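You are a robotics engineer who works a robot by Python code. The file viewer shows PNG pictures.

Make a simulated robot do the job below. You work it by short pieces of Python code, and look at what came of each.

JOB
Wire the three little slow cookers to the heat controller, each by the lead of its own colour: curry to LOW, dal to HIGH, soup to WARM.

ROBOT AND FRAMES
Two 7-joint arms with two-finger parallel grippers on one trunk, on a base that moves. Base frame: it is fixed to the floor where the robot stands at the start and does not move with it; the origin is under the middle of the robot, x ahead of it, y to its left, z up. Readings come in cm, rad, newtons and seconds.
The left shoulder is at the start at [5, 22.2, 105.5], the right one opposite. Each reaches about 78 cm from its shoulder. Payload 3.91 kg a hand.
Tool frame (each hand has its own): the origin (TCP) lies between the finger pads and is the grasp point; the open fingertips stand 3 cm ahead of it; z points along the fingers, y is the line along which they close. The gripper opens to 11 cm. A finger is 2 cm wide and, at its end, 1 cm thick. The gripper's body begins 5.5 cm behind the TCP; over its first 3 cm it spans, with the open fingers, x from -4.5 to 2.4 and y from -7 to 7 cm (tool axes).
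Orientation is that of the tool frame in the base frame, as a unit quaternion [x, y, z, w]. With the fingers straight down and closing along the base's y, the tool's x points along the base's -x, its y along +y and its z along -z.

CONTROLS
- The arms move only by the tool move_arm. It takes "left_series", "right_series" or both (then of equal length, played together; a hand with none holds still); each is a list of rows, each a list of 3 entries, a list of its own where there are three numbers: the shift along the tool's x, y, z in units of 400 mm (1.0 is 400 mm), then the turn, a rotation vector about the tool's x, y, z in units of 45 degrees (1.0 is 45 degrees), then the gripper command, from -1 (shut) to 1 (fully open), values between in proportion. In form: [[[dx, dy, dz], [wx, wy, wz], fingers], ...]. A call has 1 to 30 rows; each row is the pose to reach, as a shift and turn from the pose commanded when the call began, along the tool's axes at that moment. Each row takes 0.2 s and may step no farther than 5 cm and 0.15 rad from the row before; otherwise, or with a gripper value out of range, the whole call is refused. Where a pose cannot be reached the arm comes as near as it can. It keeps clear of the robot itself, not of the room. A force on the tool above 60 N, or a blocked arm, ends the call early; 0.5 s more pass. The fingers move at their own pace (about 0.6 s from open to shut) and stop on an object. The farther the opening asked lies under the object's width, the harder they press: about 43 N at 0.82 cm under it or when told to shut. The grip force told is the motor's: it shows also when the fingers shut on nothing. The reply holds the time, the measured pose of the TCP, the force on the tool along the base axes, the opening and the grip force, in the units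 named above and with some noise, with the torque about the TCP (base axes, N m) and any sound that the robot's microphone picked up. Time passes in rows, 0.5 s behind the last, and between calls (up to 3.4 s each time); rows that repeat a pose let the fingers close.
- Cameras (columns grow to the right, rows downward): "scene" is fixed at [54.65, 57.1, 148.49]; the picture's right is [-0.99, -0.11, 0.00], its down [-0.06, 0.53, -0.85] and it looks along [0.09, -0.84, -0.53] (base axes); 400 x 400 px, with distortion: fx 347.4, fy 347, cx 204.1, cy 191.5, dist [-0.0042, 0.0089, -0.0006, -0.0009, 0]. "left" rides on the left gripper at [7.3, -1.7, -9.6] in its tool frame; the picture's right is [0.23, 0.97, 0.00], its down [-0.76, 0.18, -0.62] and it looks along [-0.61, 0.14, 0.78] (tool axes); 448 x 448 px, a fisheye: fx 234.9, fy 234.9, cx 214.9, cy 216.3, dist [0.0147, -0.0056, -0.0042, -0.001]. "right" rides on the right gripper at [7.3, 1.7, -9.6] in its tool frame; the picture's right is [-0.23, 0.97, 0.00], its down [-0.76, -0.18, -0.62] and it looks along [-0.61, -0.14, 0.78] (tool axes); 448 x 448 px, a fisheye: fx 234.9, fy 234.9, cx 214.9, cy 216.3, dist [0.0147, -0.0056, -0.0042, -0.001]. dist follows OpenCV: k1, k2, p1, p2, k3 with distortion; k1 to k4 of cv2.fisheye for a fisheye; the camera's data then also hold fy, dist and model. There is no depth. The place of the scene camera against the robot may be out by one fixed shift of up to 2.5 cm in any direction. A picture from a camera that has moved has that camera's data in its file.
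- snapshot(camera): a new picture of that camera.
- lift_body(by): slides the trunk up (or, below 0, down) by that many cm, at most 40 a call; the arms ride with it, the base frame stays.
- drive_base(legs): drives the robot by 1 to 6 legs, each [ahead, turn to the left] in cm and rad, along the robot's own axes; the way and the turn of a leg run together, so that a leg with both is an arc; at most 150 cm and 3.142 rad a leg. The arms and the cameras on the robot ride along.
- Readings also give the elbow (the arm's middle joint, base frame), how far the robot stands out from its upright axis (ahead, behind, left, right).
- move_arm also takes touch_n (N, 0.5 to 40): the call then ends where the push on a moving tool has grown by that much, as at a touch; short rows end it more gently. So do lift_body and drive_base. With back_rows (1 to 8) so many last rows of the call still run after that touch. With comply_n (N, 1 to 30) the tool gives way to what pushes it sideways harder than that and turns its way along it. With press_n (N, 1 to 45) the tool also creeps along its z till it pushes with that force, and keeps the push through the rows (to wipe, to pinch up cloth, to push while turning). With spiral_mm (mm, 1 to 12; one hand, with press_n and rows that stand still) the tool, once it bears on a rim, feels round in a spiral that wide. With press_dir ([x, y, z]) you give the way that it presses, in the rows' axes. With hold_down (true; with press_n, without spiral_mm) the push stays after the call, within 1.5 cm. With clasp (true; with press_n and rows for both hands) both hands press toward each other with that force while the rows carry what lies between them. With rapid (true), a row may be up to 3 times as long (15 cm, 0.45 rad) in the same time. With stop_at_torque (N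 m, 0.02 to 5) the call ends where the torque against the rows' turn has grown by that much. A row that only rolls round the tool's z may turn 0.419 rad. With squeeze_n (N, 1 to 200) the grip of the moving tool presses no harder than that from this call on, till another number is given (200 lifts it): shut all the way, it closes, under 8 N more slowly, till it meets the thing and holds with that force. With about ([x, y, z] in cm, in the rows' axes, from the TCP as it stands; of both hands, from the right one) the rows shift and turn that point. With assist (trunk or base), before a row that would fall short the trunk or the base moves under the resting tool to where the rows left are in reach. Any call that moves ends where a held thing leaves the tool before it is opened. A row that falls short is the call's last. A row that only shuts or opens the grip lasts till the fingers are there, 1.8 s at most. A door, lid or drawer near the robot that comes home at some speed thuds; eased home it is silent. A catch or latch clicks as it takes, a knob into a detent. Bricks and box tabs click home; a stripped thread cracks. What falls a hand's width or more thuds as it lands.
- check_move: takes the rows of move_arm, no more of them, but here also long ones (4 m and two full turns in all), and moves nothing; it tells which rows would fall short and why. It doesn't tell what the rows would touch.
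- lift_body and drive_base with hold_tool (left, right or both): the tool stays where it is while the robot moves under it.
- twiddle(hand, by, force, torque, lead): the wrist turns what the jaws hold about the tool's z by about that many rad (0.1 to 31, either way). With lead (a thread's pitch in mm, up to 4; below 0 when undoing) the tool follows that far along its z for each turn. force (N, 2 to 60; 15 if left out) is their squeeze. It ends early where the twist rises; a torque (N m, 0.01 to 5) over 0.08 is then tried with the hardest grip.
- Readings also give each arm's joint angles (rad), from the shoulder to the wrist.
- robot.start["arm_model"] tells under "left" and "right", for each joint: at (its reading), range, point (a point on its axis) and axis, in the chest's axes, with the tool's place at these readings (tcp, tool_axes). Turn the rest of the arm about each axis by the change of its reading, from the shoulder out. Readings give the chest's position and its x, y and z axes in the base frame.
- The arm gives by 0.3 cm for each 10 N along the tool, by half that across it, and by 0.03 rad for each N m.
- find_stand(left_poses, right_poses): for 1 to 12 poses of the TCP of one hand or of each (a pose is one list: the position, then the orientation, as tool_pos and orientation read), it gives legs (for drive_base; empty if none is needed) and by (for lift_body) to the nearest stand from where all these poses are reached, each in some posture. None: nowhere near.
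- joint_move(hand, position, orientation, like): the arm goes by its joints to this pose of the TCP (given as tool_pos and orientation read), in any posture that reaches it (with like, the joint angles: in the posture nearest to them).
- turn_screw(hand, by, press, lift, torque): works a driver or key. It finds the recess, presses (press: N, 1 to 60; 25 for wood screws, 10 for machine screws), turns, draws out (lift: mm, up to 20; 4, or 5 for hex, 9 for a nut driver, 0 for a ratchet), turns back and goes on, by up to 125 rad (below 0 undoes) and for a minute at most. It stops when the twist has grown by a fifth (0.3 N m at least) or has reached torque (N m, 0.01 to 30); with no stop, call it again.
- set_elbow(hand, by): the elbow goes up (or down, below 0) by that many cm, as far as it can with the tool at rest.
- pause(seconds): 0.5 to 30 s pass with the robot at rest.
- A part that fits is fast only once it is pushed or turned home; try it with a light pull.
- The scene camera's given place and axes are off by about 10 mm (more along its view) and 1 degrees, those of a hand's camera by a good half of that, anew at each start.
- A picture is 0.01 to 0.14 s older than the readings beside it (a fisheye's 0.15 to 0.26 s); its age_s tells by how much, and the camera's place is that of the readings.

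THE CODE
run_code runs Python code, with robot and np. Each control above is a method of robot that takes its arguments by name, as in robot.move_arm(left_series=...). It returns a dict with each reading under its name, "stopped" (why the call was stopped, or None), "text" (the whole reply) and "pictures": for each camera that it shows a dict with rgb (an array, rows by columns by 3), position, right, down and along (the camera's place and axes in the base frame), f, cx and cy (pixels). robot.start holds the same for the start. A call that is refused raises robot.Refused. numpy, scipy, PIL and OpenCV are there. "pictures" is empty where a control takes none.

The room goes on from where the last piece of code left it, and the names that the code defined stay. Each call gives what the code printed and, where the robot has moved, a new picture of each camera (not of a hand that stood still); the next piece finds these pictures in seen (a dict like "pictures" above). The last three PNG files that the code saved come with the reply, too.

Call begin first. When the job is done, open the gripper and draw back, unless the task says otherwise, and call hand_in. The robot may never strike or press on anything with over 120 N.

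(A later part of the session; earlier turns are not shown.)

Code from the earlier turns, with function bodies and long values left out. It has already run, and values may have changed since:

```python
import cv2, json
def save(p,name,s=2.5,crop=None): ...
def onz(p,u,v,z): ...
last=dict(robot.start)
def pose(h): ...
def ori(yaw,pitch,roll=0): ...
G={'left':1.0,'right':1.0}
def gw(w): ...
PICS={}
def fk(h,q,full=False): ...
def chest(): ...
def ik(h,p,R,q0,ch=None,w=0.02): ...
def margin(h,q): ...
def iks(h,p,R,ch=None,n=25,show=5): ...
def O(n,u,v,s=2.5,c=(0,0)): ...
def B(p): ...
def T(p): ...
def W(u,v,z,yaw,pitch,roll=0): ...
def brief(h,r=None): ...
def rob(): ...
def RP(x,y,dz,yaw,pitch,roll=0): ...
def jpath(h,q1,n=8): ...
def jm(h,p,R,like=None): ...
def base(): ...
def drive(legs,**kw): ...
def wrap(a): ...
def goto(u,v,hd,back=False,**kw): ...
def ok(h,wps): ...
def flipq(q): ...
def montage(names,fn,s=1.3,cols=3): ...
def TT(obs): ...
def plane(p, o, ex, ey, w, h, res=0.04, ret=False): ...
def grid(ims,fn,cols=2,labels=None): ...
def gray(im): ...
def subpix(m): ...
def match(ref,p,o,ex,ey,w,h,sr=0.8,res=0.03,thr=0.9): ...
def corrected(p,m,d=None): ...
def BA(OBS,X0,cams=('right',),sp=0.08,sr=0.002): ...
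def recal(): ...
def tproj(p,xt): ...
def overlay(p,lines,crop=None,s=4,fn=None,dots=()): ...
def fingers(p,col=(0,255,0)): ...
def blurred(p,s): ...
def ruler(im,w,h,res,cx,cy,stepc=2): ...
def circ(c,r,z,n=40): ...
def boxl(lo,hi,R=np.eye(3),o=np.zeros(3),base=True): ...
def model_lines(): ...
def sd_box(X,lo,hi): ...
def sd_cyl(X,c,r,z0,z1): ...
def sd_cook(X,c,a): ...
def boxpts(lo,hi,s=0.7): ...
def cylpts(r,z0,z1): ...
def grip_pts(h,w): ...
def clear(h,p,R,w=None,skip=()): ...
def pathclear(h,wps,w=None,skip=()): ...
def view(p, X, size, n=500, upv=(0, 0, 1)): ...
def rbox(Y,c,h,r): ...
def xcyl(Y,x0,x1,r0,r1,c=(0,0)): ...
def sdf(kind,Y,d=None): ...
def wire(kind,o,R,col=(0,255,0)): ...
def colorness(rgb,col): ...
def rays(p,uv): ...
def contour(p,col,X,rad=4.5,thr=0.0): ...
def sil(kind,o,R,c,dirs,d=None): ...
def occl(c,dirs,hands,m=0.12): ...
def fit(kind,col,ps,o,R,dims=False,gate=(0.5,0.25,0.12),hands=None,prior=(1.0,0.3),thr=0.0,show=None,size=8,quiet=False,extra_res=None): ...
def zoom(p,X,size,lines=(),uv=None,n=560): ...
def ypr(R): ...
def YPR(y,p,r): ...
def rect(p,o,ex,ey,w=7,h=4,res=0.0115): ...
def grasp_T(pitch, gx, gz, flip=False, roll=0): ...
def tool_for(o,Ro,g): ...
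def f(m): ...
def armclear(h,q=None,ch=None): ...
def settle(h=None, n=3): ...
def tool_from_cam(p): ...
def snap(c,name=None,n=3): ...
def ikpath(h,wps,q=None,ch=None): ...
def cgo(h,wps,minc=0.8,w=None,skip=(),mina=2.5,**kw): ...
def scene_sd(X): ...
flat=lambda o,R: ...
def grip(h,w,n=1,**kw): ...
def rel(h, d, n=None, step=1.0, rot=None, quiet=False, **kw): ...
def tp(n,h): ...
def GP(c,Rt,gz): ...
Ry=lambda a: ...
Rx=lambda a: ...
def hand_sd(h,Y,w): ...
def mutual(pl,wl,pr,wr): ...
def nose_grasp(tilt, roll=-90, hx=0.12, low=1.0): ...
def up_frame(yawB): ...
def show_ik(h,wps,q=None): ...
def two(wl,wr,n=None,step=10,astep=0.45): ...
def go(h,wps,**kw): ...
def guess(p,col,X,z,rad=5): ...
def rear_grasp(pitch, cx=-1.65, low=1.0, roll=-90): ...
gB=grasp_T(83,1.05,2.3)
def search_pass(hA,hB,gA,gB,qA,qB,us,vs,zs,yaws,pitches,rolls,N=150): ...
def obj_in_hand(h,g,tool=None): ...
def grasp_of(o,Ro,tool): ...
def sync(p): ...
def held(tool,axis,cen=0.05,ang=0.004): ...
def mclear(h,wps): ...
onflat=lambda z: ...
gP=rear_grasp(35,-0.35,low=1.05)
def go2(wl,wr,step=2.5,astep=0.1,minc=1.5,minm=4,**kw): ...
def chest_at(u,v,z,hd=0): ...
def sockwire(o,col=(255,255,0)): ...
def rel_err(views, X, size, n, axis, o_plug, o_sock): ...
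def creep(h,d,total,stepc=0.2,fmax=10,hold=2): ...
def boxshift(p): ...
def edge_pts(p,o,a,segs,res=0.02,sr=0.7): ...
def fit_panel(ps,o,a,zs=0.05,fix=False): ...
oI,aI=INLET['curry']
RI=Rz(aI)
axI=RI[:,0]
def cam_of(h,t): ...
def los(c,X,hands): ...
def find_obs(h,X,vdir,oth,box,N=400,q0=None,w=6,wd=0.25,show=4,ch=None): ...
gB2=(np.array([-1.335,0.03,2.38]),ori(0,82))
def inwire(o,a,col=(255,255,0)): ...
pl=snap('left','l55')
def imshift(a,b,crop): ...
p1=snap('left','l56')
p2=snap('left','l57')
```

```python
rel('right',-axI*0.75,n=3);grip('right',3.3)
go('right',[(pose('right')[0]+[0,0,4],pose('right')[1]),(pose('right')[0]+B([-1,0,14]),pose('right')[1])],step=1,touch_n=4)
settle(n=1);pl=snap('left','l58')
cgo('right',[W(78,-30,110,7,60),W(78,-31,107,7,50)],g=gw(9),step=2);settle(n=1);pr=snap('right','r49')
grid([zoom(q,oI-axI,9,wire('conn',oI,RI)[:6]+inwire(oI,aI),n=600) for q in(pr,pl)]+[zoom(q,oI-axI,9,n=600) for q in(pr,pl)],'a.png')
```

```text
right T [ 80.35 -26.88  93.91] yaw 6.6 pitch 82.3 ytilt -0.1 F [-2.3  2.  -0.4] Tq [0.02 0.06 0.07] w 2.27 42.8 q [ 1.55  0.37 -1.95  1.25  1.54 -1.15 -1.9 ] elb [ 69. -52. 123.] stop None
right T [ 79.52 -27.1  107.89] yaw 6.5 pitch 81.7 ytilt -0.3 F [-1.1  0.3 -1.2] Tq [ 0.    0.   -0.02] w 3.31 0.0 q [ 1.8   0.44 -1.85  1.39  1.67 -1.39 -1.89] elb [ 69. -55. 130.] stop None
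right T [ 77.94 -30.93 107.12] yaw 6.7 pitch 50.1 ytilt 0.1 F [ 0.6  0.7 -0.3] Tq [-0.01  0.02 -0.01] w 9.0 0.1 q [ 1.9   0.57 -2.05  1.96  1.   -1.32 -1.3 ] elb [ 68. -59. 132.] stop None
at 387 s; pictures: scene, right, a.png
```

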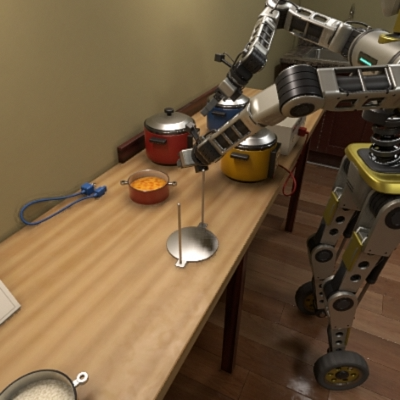

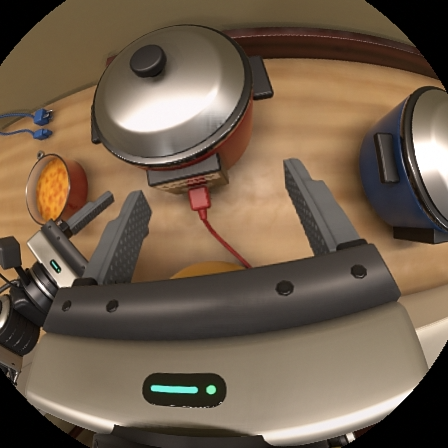

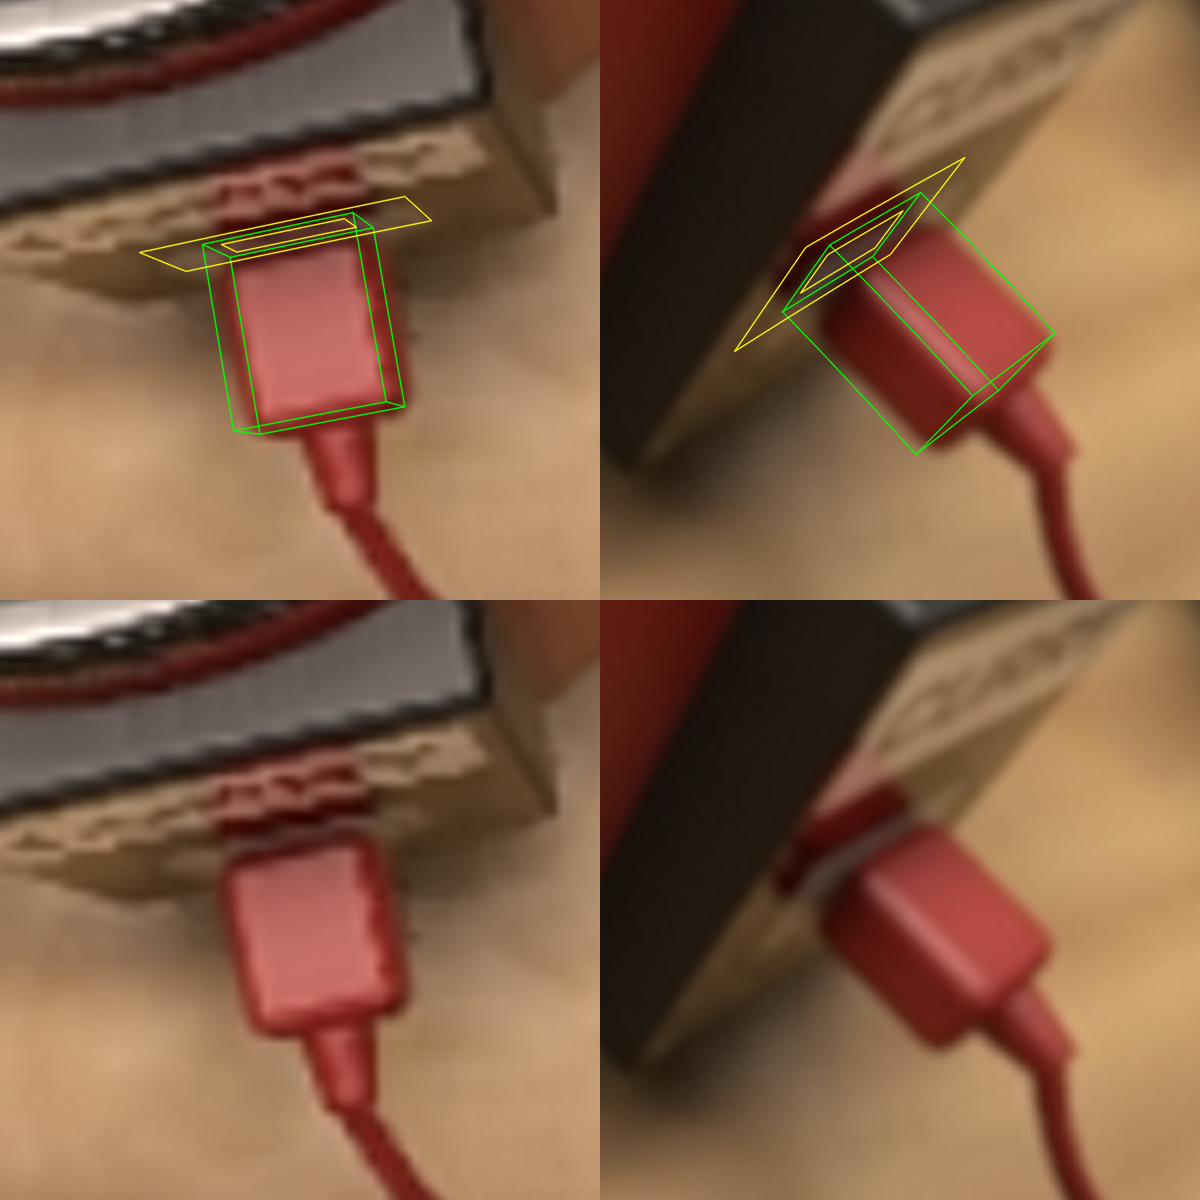

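```python
cgo('right',[W(74,-40,122,15,35)],g=gw(8))
cgo('left',[W(76,-14,100,-35,33),W(72,-10,120,-10,28),W(62,4,126,15,20)],step=2)
cgo('right',[W(78,-38,128,25,20)])
print(armclear('left'),armclear('right'))
drive([[-18,0]]);u0,v0,h0=base()
goto(9,14,25)
brief('left');brief('right')
```

```text
right T [ 74.11 -39.92 122.14] yaw 14.8 pitch 35.2 ytilt 0.1 F [ 0.5 -0.3 -0.9] Tq [-0.01 -0.    0.02] w 8.03 0.1 q [ 2.3   1.   -1.97  2.4   1.03 -1.43 -1.53] elb [ 62. -72. 135.] stop None
clear [(1.86, 'body', 'dal'), (4.07, 'body', 'rtin'), (4.81, 'fing', 'dal')]
arm clear (predicted) (5.4, 'rods')
left T [ 61.68   3.88 126.24] yaw 14.7 pitch 19.8 ytilt -0.2 F [-0.   0.3  0.2] Tq [ 0.01 -0.01 -0.01] w 6.01 0.0 q [ 2.22  1.18 -1.99  2.2   0.79 -0.86 -1.92] elb [ 19.  12. 131.] stop None
right T [ 77.9  -38.11 128.05] yaw 25.2 pitch 19.6 ytilt 0.1 F [-0.5  0.8 -0.5] Tq [ 0.03 -0.02 -0.01] w 8.03 0.1 q [ 2.31  1.08 -1.96  2.33  0.79 -1.19 -1.69] elb [ 61. -75. 134.] stop None
(29.3, 'rods') (24.6, 'box')
stop None
robot u,v,hd [  8.9 -46.4] 25.2 chest [  8.8 -46.5 124.3] out [54.9, 29.3, 55.7, 54.0] [-48.5, -0.3]
legs 64.48553446825298 60.42151236171877 -64.94365032342992
stop None
robot u,v,hd [10. 13.] 24.1 chest [ 10.1  13.3 124.4] out [54.9, 29.3, 55.8, 54.0] [-48.5, -0.3]
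left T [ 47.49  55.06 126.14] yaw 13.3 pitch 20.1 ytilt -0.2 F [-0.8  0.4  0.5] Tq [ 0.   -0.01  0.  ] w 6.01 0.2 q [ 2.22  1.18 -1.98  2.2   0.79 -0.86 -1.92] elb [  5.  65. 132.] stop None
right T [ 62.77  12.58 128.  ] yaw 23.9 pitch 19.8 ytilt 0.0 F [-0.3  0.8  0.1] Tq [-0.04 -0.    0.02] w 8.03 0.1 q [ 2.3   1.09 -1.96  2.33  0.78 -1.19 -1.69] elb [ 45. -23. 134.] stop None
at 407 s; pictures: scene, right, left
```

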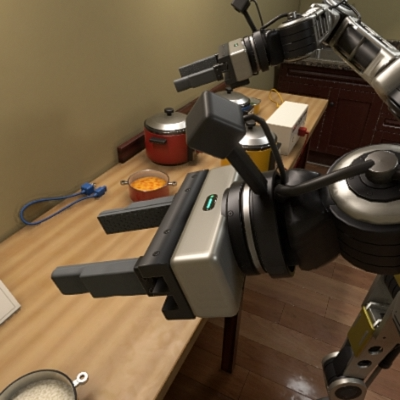

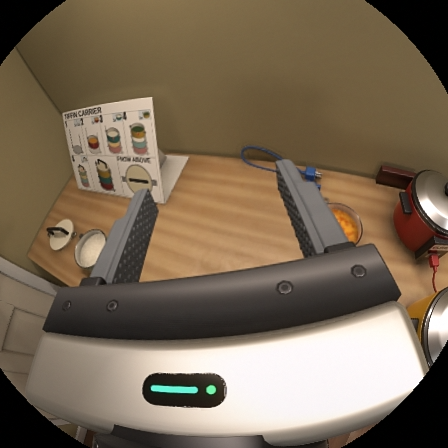

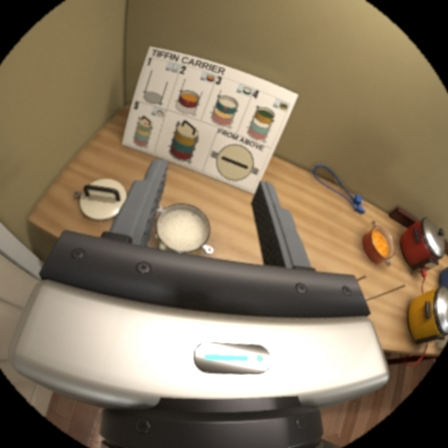

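```python
drive([[18,0]])
Rb=Ry(-15)@ori(-92.5,90);cb=np.array([97.55,6.2,88.3])
tg=GP(cb,Rb,2.65);print(clear('right',*tg,w=2.7)[:4])
o=show_ik('right',[W(88,8,114,-20,55),(tg[0]+B([-2.5,0,7]),tg[1]),tg]);c,C=chest();print(T(C@fk('right',o[-1][0],True)[2][[3,5]].T+c[:,None]).T)
```

```text
stop None
robot u,v,hd [26.8 20.5] 23.6 chest [ 26.5  20.6 124.2] out [55.0, 29.3, 55.7, 54.0] [-48.5, -0.2]
[(0.34, 'fing', 'table'), (1.82, 'body', 'rtin'), (2.31, 'fing', 'rtin'), (2.6, 'body', 'wall')]
right err 0.00 min margin 0.23 arm (7.9, 'wall') end [ 1.44  0.76 -1.94  0.93  1.61 -0.93 -0.88]
[[ 68.456  -6.113 120.604]
 [ 91.958   6.206 109.215]]
at 408 s; pictures: scene, right, left
```

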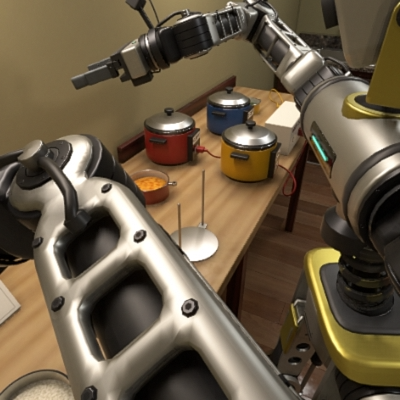

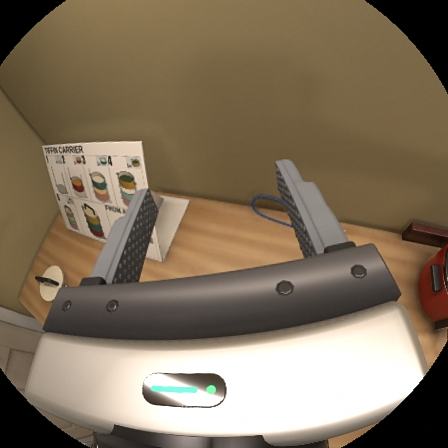

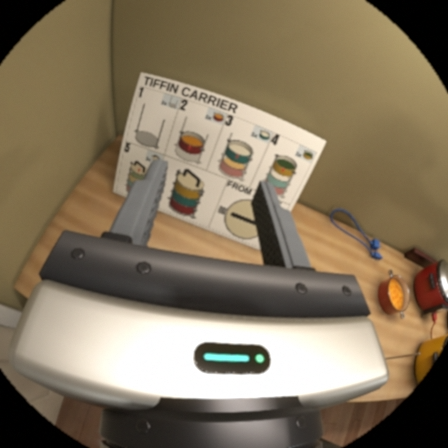

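```python
Rb=Ry(-13)@ori(-92.5,90);tg=GP(cb,Rb,2.65)
cgo('right',[W(88,8,114,-20,55),(tg[0]+B([-2.5,0,9]),tg[1]),(tg[0]-tg[1][:,2]*3.5,tg[1])],g=gw(2.7),step=2);settle(n=1)
p=snap('right','r50');save(p,'b.png',2)
bc,Rbc=fit('conn','b',[PICS['r26'],PICS['r28'],p],[97.5,4.8,88.15],YPR(-92.5,0,90),gate=(0.4,0.25,0.12),thr=-0.18,extra_res=onflat(88.15),show='a.png')
bc1,_=fit('conn','b',[p],bc,Rbc,gate=(0.4,0.25,0.12),thr=-0.18,extra_res=onflat(88.15))
```

```text
clear [(1.8, 'fing', 'rtin'), (3.05, 'body', 'wall'), (3.15, 'fing', 'wall')]
right T [96.25  5.98 94.62] yaw -92.7 pitch 90.8 ytilt -12.9 F [ 0.8 -0.5 -0.1] Tq [ 0.01  0.   -0.02] w 2.67 0.0 q [ 1.52  0.81 -1.92  1.01  1.61 -1.04 -0.88] elb [ 68.  -8. 122.] stop None
conn o [97.3   4.8  88.13] ypr [-92.3  -0.   90. ] n [114, 100, 61] med res 0.045 
conn o [97.12  5.05 88.14] ypr [-92.9  -0.   90. ] n [153] med res 0.011
at 414 s; pictures: scene, right, b.png, a.png
```

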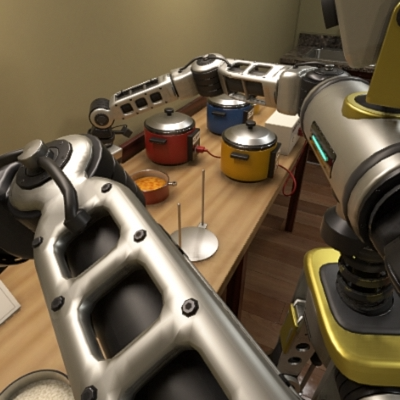

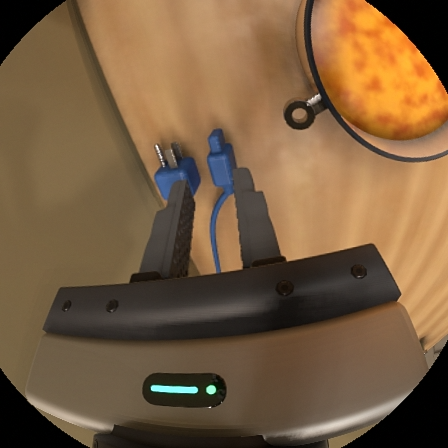

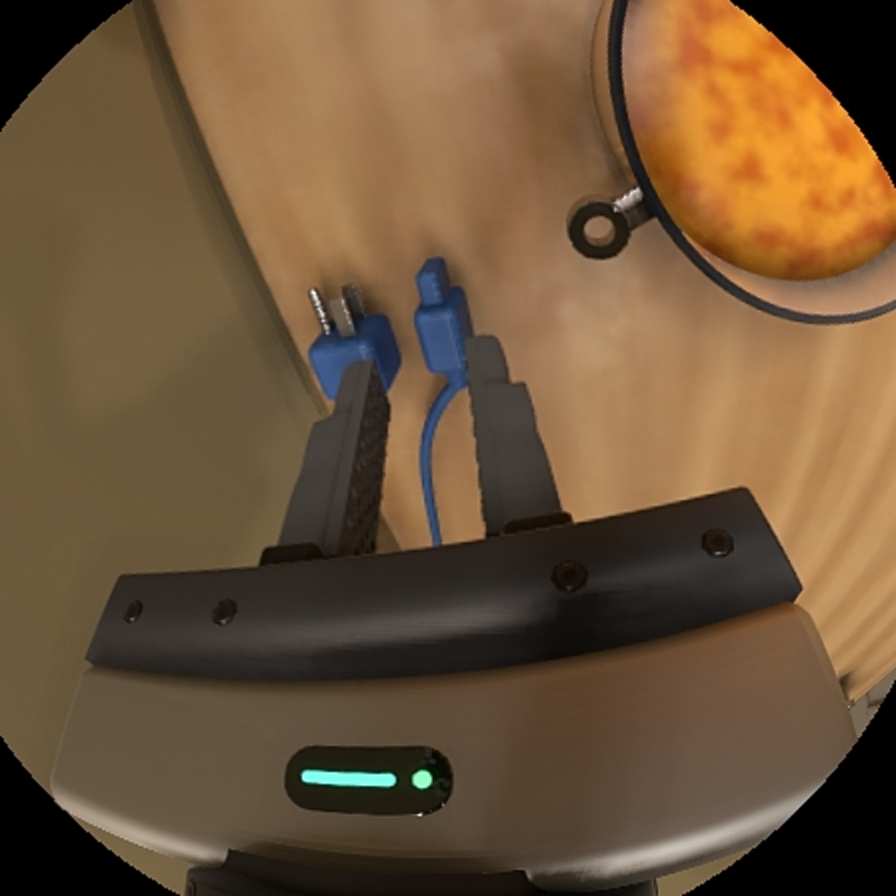

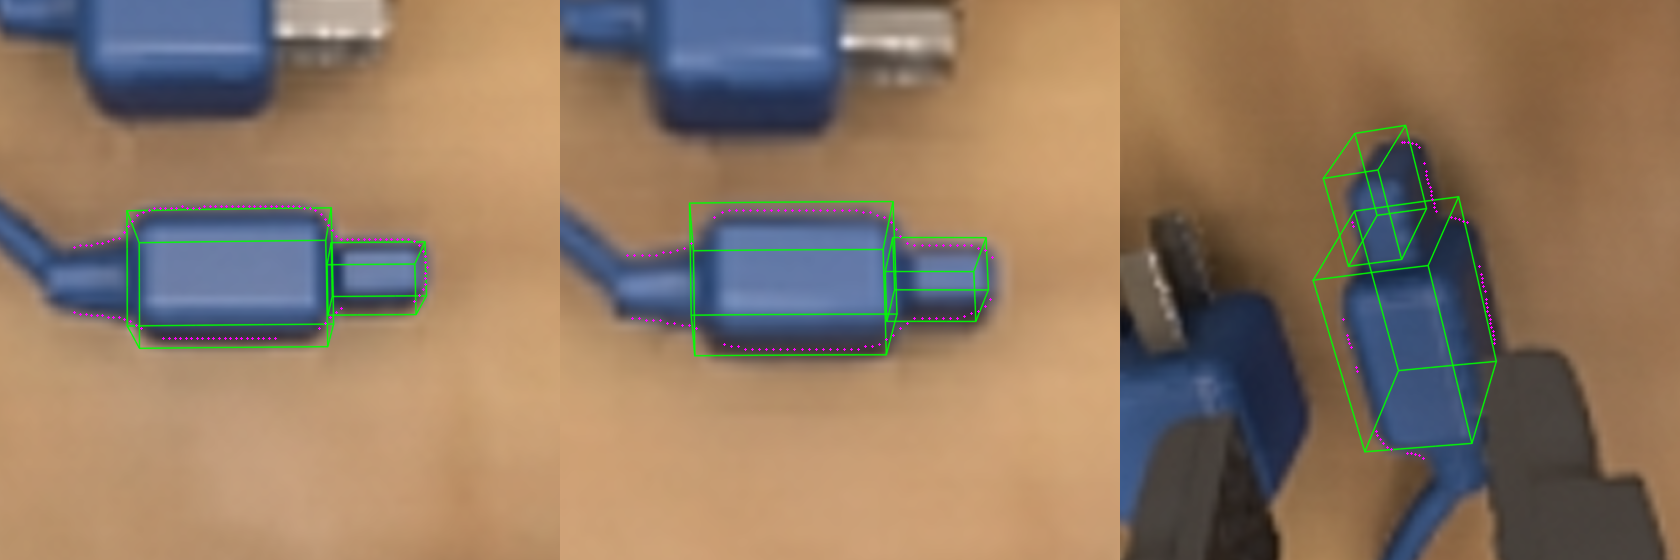

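```python
sync(p);cb=np.array([97.2,6.4,88.3]);tg=GP(cb,Rb,2.6)
cgo('right',[tg],minc=0.1,step=0.5,touch_n=3)
grip('right',0);brief('right');assert 1.5<last['right_width']<1.7
R1=ori(-80,88)
cgo('right',[GP(cb+[-0.5,1.5,1.5],Rb,2.6),GP((93,12,90.5),Ry(-8)@ori(-88,90),2.6),GP((84,17,90),R1,2.6)],minc=0.1,step=1,astep=0.08)
s=snap('scene');p=snap('right','r51');save(s,'a.png',3,(0,140,260,340))
```

```text
clear [(0.37, 'fing', 'table'), (2.09, 'body', 'rtin'), (2.37, 'fing', 'rtin')]
right T [96.65  6.39 90.54] yaw -92.9 pitch 90.5 ytilt -13.3 F [ 0.   0.4 -0.2] Tq [0.02 0.02 0.03] w 2.67 0.1 q [ 1.44  0.74 -1.95  0.91  1.64 -0.96 -0.9 ] elb [ 68.  -6. 121.] stop None
right T [96.66  6.38 90.59] yaw -92.9 pitch 90.5 ytilt -13.3 F [0.1 0.3 1. ] Tq [ 0.03  0.01 -0.03] w 1.58 43.1 q [ 1.44  0.74 -1.95  0.91  1.64 -0.96 -0.9 ] elb [ 68.  -6. 121.] stop None
clear [(1.3, 'fing', 'table'), (2.84, 'body', 'rtin'), (2.84, 'body', 'wall')]
right T [83.95 16.96 92.67] yaw -79.8 pitch 87.9 ytilt 0.3 F [-0.4  0.3 -0.2] Tq [-0.01 -0.   -0.02] w 1.58 42.7 q [ 1.56  0.7  -2.    1.36  1.64 -1.18 -0.68] elb [ 69.  -4. 123.] stop None
at 422 s; pictures: scene, right, a.png
```

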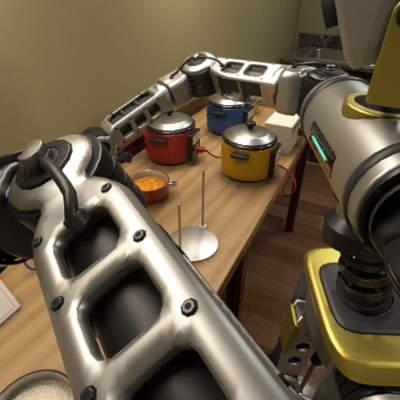

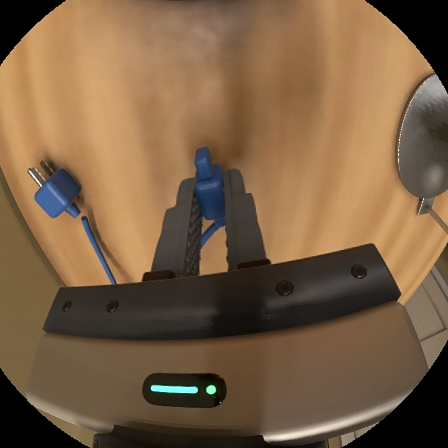

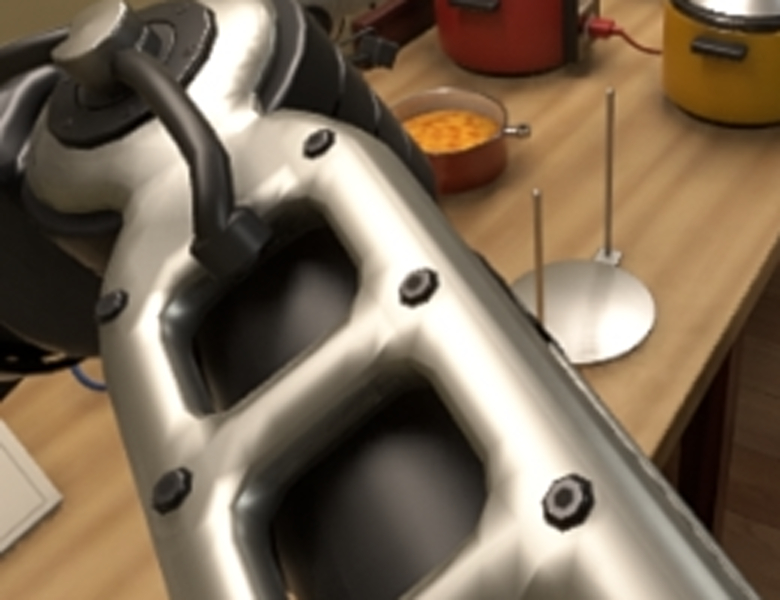

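```python
save(p,'b.png',5,(10,140,130,290))
wps=[W(68,44,120,-35,25)];print(mclear('left',wps));cgo('left',wps);pl=snap('left','l59');save(pl,'a.png',2)
print(T(onz(p,58,193,88.4)))
```

```text
(23.26, 'fing', 'wrist')
left T [ 67.95  44.04 120.22] yaw -35.2 pitch 24.9 ytilt -0.1 F [0.  0.4 0.1] Tq [-0.01  0.02 -0.02] w 6.01 0.0 q [ 2.17  0.83 -2.16  2.05  1.68 -0.16 -2.94] elb [ 30.  69. 136.] stop None
[96.823 17.194 88.4  ]
at 424 s; pictures: scene, left, b.png, a.png
```

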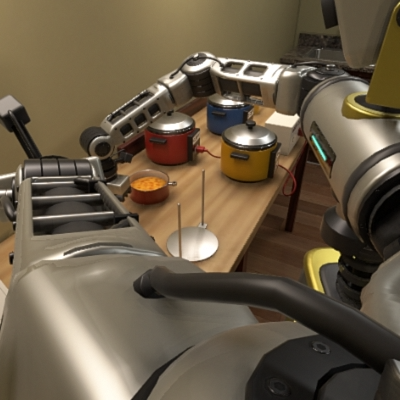

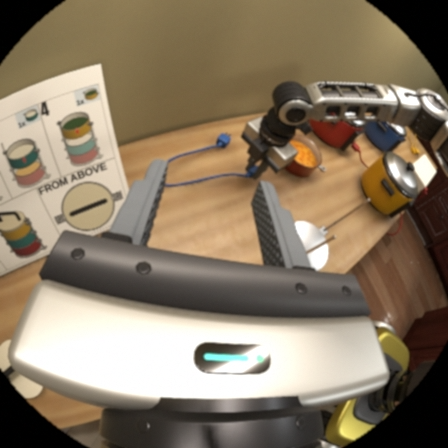

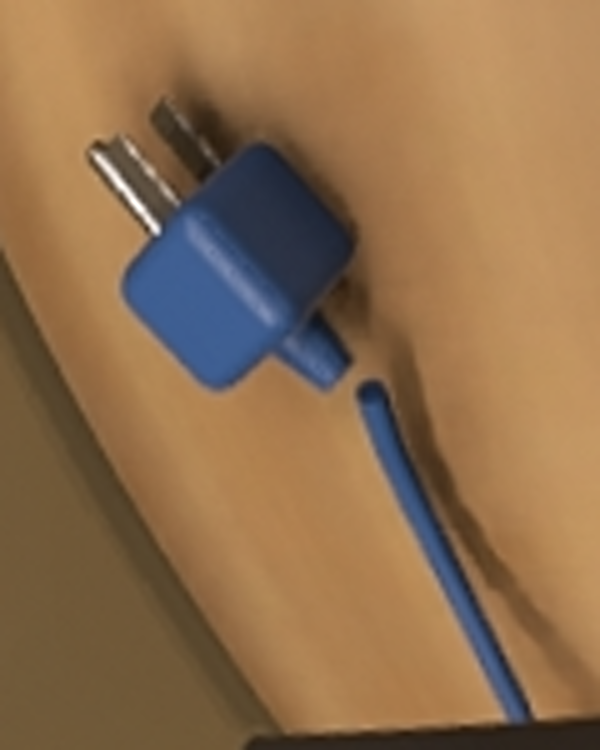

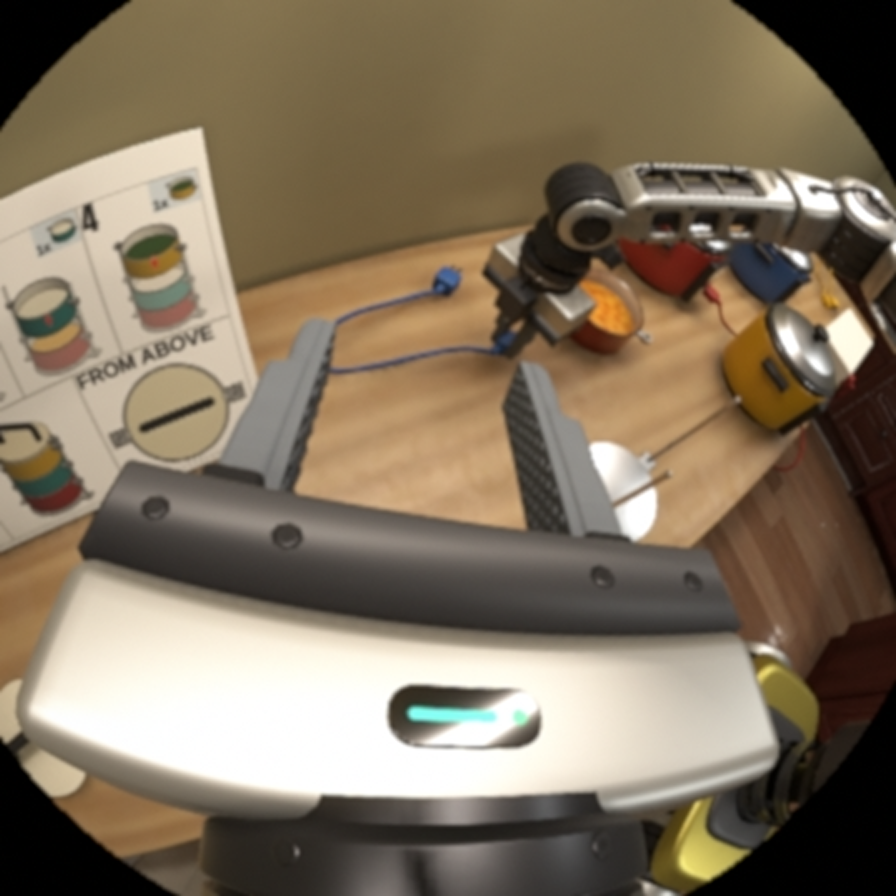

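```python
R1=ori(-65,89)
cgo('right',[GP((78,17,89.5),R1,2.6)],minc=0.1,step=1)
cgo('right',[GP((78,17,88.35),R1,2.6)],minc=0.1,step=0.3,touch_n=3)
grip('right',2.6)
cgo('right',[W(78,17,97,-65,89),W(80,14,104,-30,65)],minc=0.1,step=1.5);p=snap('right','r52')
cgo('right',[W(78,14,112,10,45)],g=gw(8));p=snap('right','r53');save(p,'a.png',2)
```

```text
clear [(2.08, 'fing', 'table'), (8.09, 'fing', 'rods'), (9.01, 'body', 'rods')]
right T [78.02 17.24 92.13] yaw -65.2 pitch 89.0 ytilt 0.0 F [ 0.2 -0.2 -0.8] Tq [-0.02 -0.01  0.  ] w 1.59 43.5 q [ 1.57  0.79 -2.01  1.65  1.52 -1.14 -0.72] elb [ 68.  -7. 123.] stop None
clear [(0.93, 'fing', 'table'), (7.98, 'fing', 'rods'), (8.62, 'body', 'rods')]
right T [77.83 17.01 91.08] yaw -65.1 pitch 89.0 ytilt -0.1 F [-0.6  0.6 -0.5] Tq [-0.01 -0.01  0.  ] w 1.59 43.0 q [ 1.55  0.78 -2.02  1.64  1.5  -1.12 -0.71] elb [ 68.  -7. 123.] stop None
right T [ 80.14  13.93 103.86] yaw -30.3 pitch 65.2 ytilt -0.1 F [ 0.  -0.6  0.5] Tq [-0.01  0.01  0.02] w 2.6 0.0 q [ 1.92  0.84 -2.1   1.93  1.29 -1.42 -1.09] elb [ 67.  -9. 130.] stop None
right T [ 77.91  13.85 112.03] yaw 10.2 pitch 44.9 ytilt 0.0 F [-0.2  0.6  0.4] Tq [-0.01  0.03  0.04] w 7.99 0.0 q [ 2.14  1.14 -2.15  2.35  0.89 -1.29 -1.57] elb [ 62. -17. 131.] stop None
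at 432 s; pictures: scene, right, a.png
```

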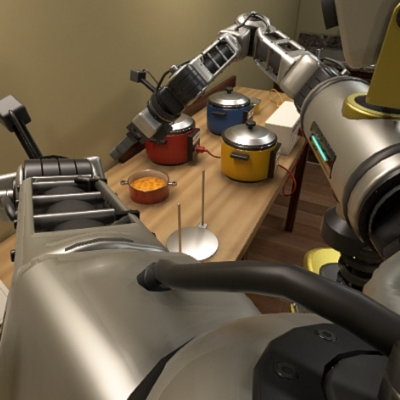

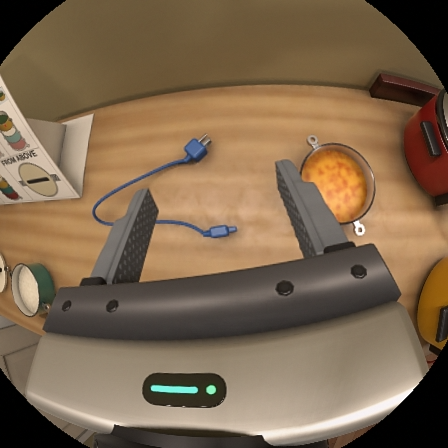

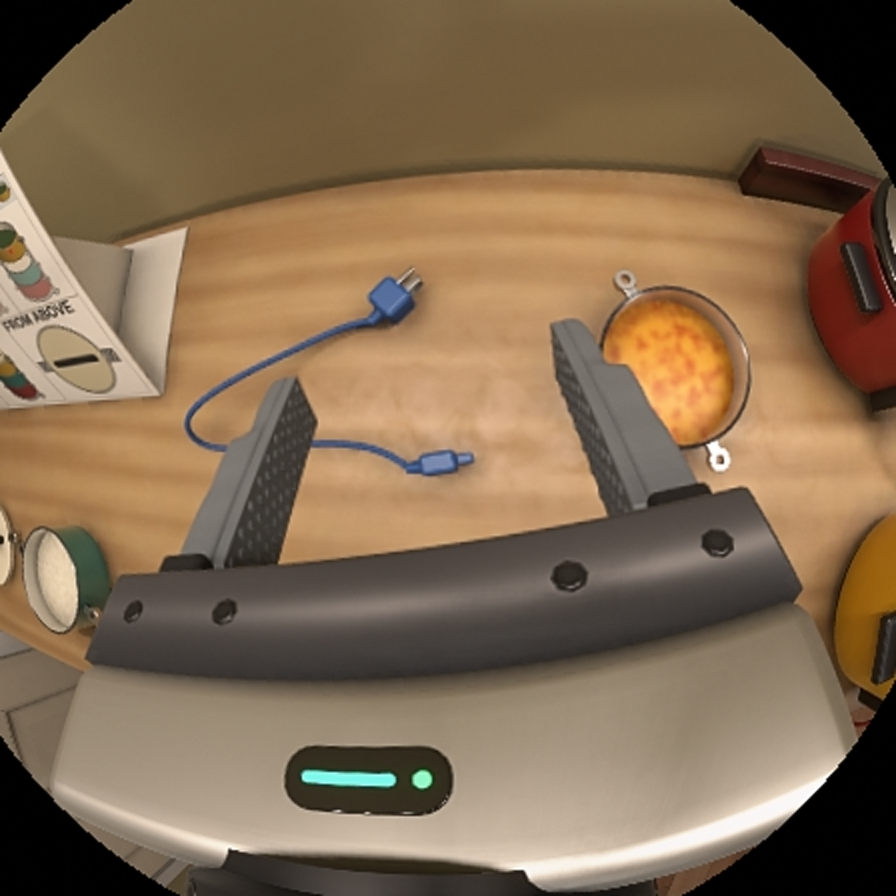

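```python
bc,Rbc=fit('conn','b',[PICS['r52'],PICS['r53']],T(onz(*O('r53',457,460,2),88.15)),YPR(-80,0,90),gate=(0.8,0.4,0.25,0.12),thr=-0.18,extra_res=onflat(88.15))
bp,Rbp=fit('plug','b',[PICS['r52'],PICS['r53']],T(onz(*O('r53',404,288,2),88.3)),YPR(-48,0,90),gate=(0.8,0.4,0.25,0.12),thr=-0.18,extra_res=onflat(88.3))
cgo('right',[W(78,8,122,15,35)])
drive([[0,-23.6]]);brief('left');brief('right')
gA=rear_grasp(50,-1.72,low=0.95);tpick=tool_for(bc,Rbc,gA)
pt,Rt=W(72,32,114,-45,50)
q,e=ik('left',pt,Rt,np.array([1.6,0.9,-1.5,1.9,-1.3,0.9,0.5]));print(q,e);jpath('left',q)
qq=q
for w in [(tpick[0]+[0,0,4],tpick[1]),tpick,tool_for(np.array([80,24,106.]),YPR(-15,0,50),gA),tool_for(bp,Rbp,gP)]:
    qq,e=ik('left',*w,qq);print(qq.round(2),'%.2f'%e,armclear('left',qq),clear('left',*w,w=3)[1])
```

```text
conn o [78.11 15.73 88.15] ypr [-80.3  -0.   90. ] n [65, 88] med res 0.015 
plug o [92.53 19.96 88.29] ypr [-44.9   0.   90. ] n [98, 28] med res 0.026 
right T [ 77.9    8.11 121.99] yaw 15.3 pitch 35.2 ytilt -0.1 F [-0.2  0.6  1.1] Tq [-0.01  0.02 -0.02] w 7.99 0.0 q [ 2.36  1.48 -2.    2.42  1.04 -1.31 -2.01] elb [ 55. -23. 127.] stop None
stop None
robot u,v,hd [26.4 20.5] -0.4 chest [ 26.6  20.4 124.3] out [52.5, 29.3, 49.9, 58.0] [-48.4, -0.2]
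left T [ 73.83  25.   120.25] yaw -59.4 pitch 24.9 ytilt -0.2 F [-0.6 -0.   0.2] Tq [-0.02  0.02  0.01] w 6.01 0.0 q [ 2.18  0.82 -2.17  2.05  1.7  -0.16 -2.95] elb [ 50.  63. 136.] stop None
right T [ 68.29 -11.83 122.03] yaw -8.9 pitch 35.1 ytilt -0.0 F [-0.2 -0.6 -0.2] Tq [-0.04  0.02 -0.01] w 7.99 0.0 q [ 2.36  1.48 -1.99  2.42  1.03 -1.31 -2.  ] elb [ 35. -31. 127.] stop None
[ 1.692  0.981 -1.557  2.125 -1.734  0.987  0.446] 1.318677644305385e-05
0.00 tcp [ 74.  25. 120.] wr [ 65.  40. 128.] elb [ 50.  63. 136.]
0.14 tcp [ 73.  23. 124.] wr [ 65.  39. 128.] elb [ 50.  64. 134.]
0.29 tcp [ 70.  21. 126.] wr [ 65.  39. 128.] elb [ 51.  64. 133.]
0.43 tcp [ 66.  20. 126.] wr [ 64.  39. 128.] elb [ 51.  64. 132.]
0.57 tcp [ 63.  21. 123.] wr [ 64.  39. 128.] elb [ 51.  65. 130.]
0.71 tcp [ 63.  23. 119.] wr [ 64.  40. 128.] elb [ 51.  65. 129.]
0.86 tcp [ 66.  27. 115.] wr [ 64.  40. 128.] elb [ 50.  66. 128.]
1.00 tcp [ 72.  32. 114.] wr [ 63.  41. 129.] elb [ 50.  66. 127.]
[ 1.19  0.47 -1.52  1.39 -1.48  0.79 -0.65] 0.00 (12.6, 'rods') (7.56, 'body', 'rods')
[ 1.12  0.43 -1.52  1.3  -1.48  0.75 -0.73] 0.00 (11.8, 'card') (4.46, 'motor', 'table')
[ 1.17  0.83 -1.27  1.97 -2.04  0.74  1.18] 0.00 (17.9, 'rods') (12.36, 'body', 'rods')
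[ 1.03  0.3  -1.41  0.96 -1.76  0.33 -0.28] 0.00 (7.9, 'card') (2.25, 'motor', 'table')
at 435 s; pictures: scene, right, left
```

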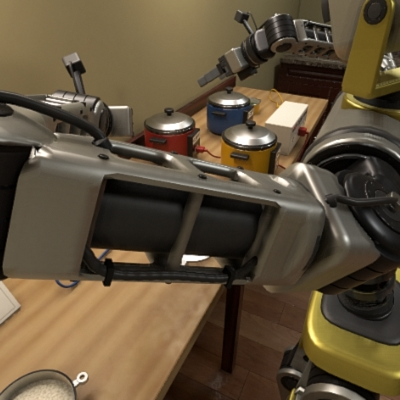

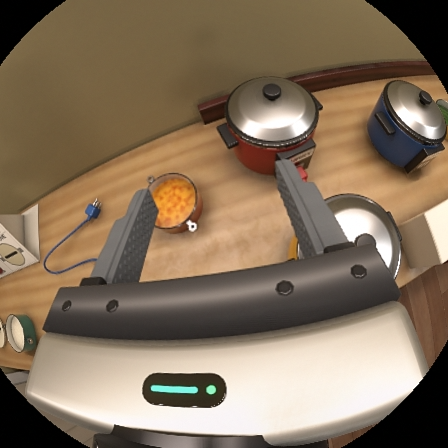

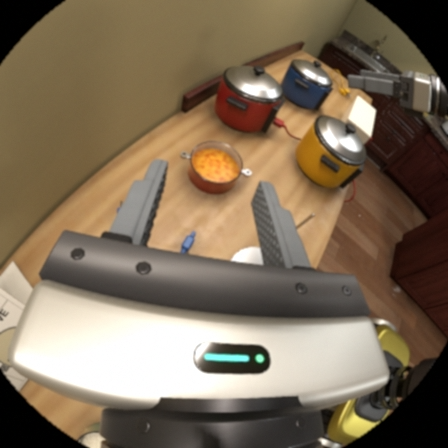

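```python
import inspect
brief('left');brief('right');print(base())
print(gA,gB,gB2,gP)
```

```text
left T [ 73.83  25.   120.25] yaw -59.4 pitch 24.9 ytilt -0.2 F [-0.6 -0.   0.2] Tq [-0.02  0.02  0.01] w 6.01 0.0 q [ 2.18  0.82 -2.17  2.05  1.7  -0.16 -2.95] elb [ 50.  63. 136.] stop None
right T [ 68.29 -11.83 122.03] yaw -8.9 pitch 35.1 ytilt -0.0 F [-0.2 -0.6 -0.2] Tq [-0.04  0.02 -0.01] w 7.99 0.0 q [ 2.36  1.48 -1.99  2.42  1.03 -1.31 -2.  ] elb [ 35. -31. 127.] stop None
(np.float64(26.431953715808312), np.float64(20.493031078036434), np.float64(-0.37675102891147816))
(array([-4.414,  1.991,  0.   ]), array([[ 0.766,  0.   ,  0.643],
       [ 0.643, -0.   , -0.766],
       [ 0.   ,  1.   , -0.   ]])) (array([-1.33 ,  0.   ,  2.283]), array([[ 0.993,  0.   ,  0.122],
       [ 0.   , -1.   ,  0.   ],
       [ 0.122,  0.   , -0.993]])) (array([-1.335,  0.03 ,  2.38 ]), array([[ 0.99 ,  0.   ,  0.139],
       [ 0.   , -1.   ,  0.   ],
       [ 0.139,  0.   , -0.99 ]])) (array([-3.381,  1.49 ,  0.   ]), array([[ 0.574,  0.   ,  0.819],
       [ 0.819, -0.   , -0.574],
       [ 0.   ,  1.   , -0.   ]]))
at 435 s; pictures: none, as the robot has not moved
```

```python
pt,Rt=W(72,32,114,-45,50);q=[1.692,0.981,-1.557,2.125,-1.734,0.987,0.446]
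jm('left',pt,Rt,q)
settle(n=2)
pl=snap('left','l60');pr=snap('right','r60')
print(bc,ypr(Rbc))
bc,Rbc=fit('conn','b',[pl,pr],bc,Rbc,thr=-0.18,extra_res=onflat(88.15),show='f.png')
tpick=tool_for(bc,Rbc,gA);print(T(tpick[0]),clear('left',*tpick,w=2.8)[:4])
up4=(tpick[0]+[0,0,4],tpick[1])
show_ik('left',[up4,tpick])
montage(['l60','r60'],'m.png',s=1.6,cols=2)
```

```text
left T [ 71.84  31.98 114.38] yaw -45.1 pitch 50.0 ytilt -0.1 F [ 0.3 -0.4  0.2] Tq [-0.04 -0.03 -0.01] w 6.01 0.1 q [ 1.72  0.98 -1.57  2.12 -1.72  0.99  0.45] elb [ 50.  66. 127.] stop None
[78.107 15.729 88.147] [-80.3  -0.   90. ]
conn o [78.13 15.42 88.15] ypr [-80.7   0.   90. ] n [61, 0] med res 0.002 
[77.417 19.777 90.142] [(0.2, 'fing', 'table'), (4.46, 'motor', 'table'), (5.81, 'body', 'table'), (6.68, 'fing', 'rods')]
left err 0.00 min margin 0.44 arm (11.7, 'card') end [ 1.17  0.42 -1.61  1.3  -1.4   0.7  -0.75]
at 442 s; pictures: scene, left, f.png, m.png
```

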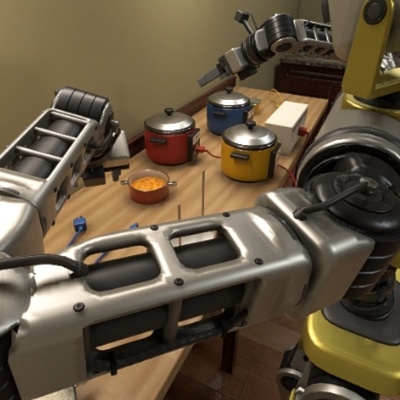

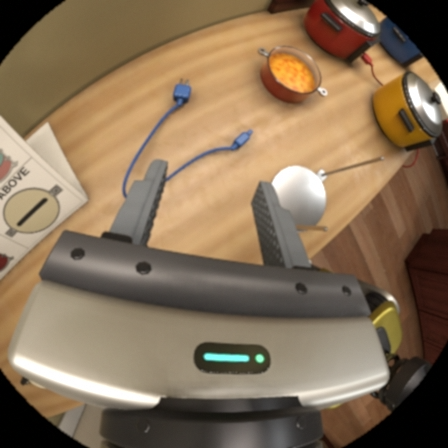

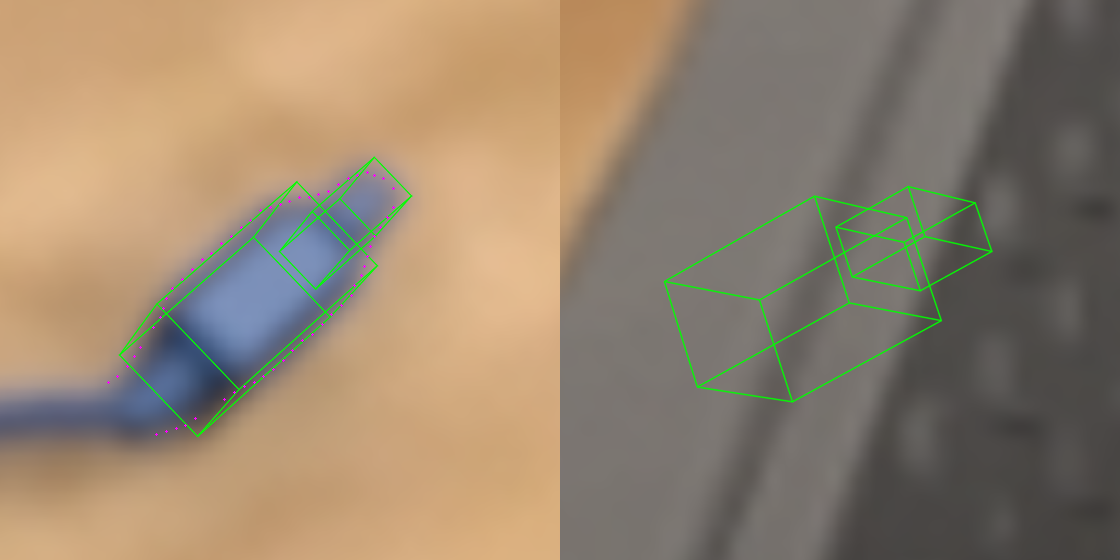

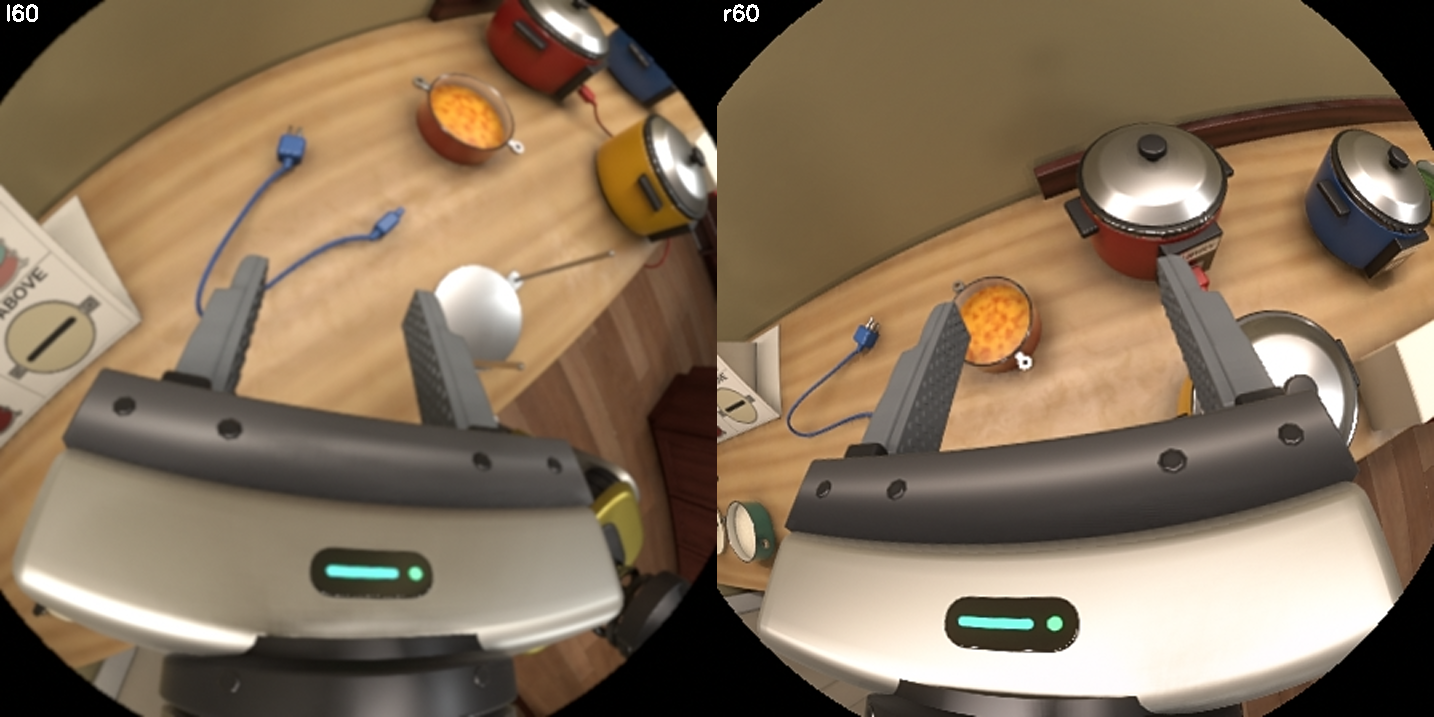

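```python
up=lambda *a:None if False else None
```

```text
at 442 s; pictures: none, as the robot has not moved
```

```python
def up(u,v,s,c): return ((u+.5)/s-.5+c[0],(v+.5)/s-.5+c[1])
cgo('left',[(tpick[0]+[0,0,14],tpick[1]),(tpick[0]+[0,0,3],tpick[1])],w=3.2,g=gw(2.8))
G['left']=gw(2.8)
settle(n=2)
pl=snap('left','l61')
bc,Rbc=fit('conn','b',[pl],bc,Rbc,thr=-0.18,extra_res=onflat(88.15),show='f.png')
print(T(pl['tool'][0]),T(pl['read'][0]))
```

```text
left T [77.67 19.9  93.19] yaw -80.5 pitch 50.1 ytilt 0.2 F [-0.4 -0.8  0.9] Tq [0.01 0.   0.01] w 2.79 0.2 q [ 1.22  0.44 -1.58  1.35 -1.41  0.76 -0.69] elb [ 58.  53. 115.] stop None
conn o [77.87 15.31 88.15] ypr [-80.9   0.   90. ] n [178] med res 0.010 
[77.606 19.841 93.45 ] [77.663 19.89  93.195]
at 446 s; pictures: scene, left, f.png
```

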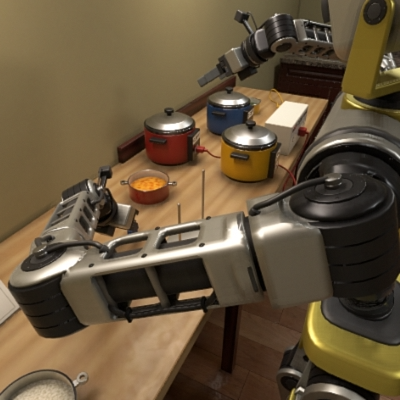

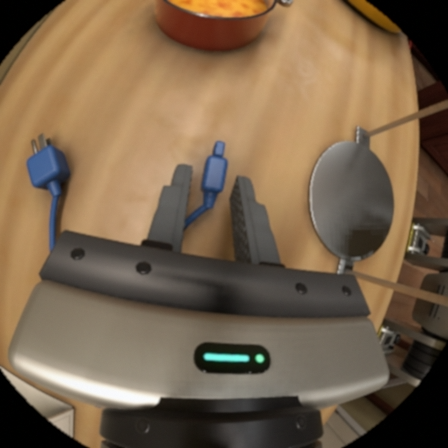

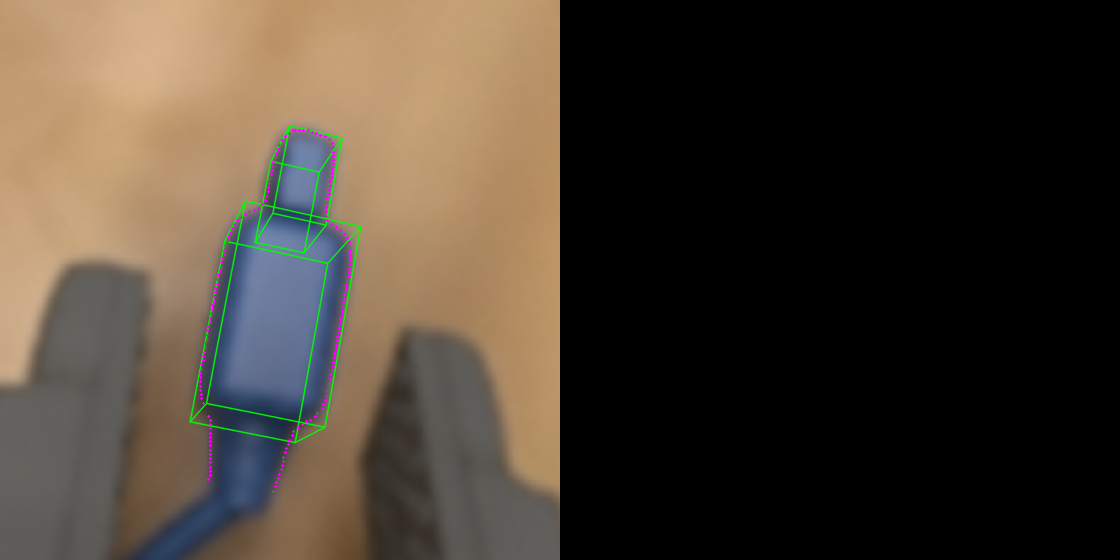

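```python
sync(pl);tpick=tool_for(bc,Rbc,gA)
go('left',[(tpick[0]+[0,0,1.5],tpick[1]),tpick],step=0.4,touch_n=3)
r=grip('left',0,n=2);brief('left')
pl=snap('left','l62')
o,Ro=fit('conn','b',[pl],*obj_in_hand('left',gA,pl['tool']),thr=-0.18,gate=(0.4,0.2,0.12),prior=(0.3,0.1),extra_res=held(pl['tool'],2),show='f.png')
print(obj_in_hand('left',gA,pl['tool'])[0]);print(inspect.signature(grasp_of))
```

```text
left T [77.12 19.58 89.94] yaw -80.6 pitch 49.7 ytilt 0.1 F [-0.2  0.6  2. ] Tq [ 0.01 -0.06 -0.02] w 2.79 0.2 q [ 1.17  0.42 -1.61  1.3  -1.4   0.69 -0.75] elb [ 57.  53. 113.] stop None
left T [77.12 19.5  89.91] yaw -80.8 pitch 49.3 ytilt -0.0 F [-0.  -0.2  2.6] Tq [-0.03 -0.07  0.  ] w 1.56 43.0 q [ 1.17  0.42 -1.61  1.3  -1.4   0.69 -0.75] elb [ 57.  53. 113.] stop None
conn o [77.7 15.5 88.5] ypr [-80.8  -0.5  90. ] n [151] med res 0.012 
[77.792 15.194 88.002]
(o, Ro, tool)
at 449 s; pictures: scene, left, f.png
```

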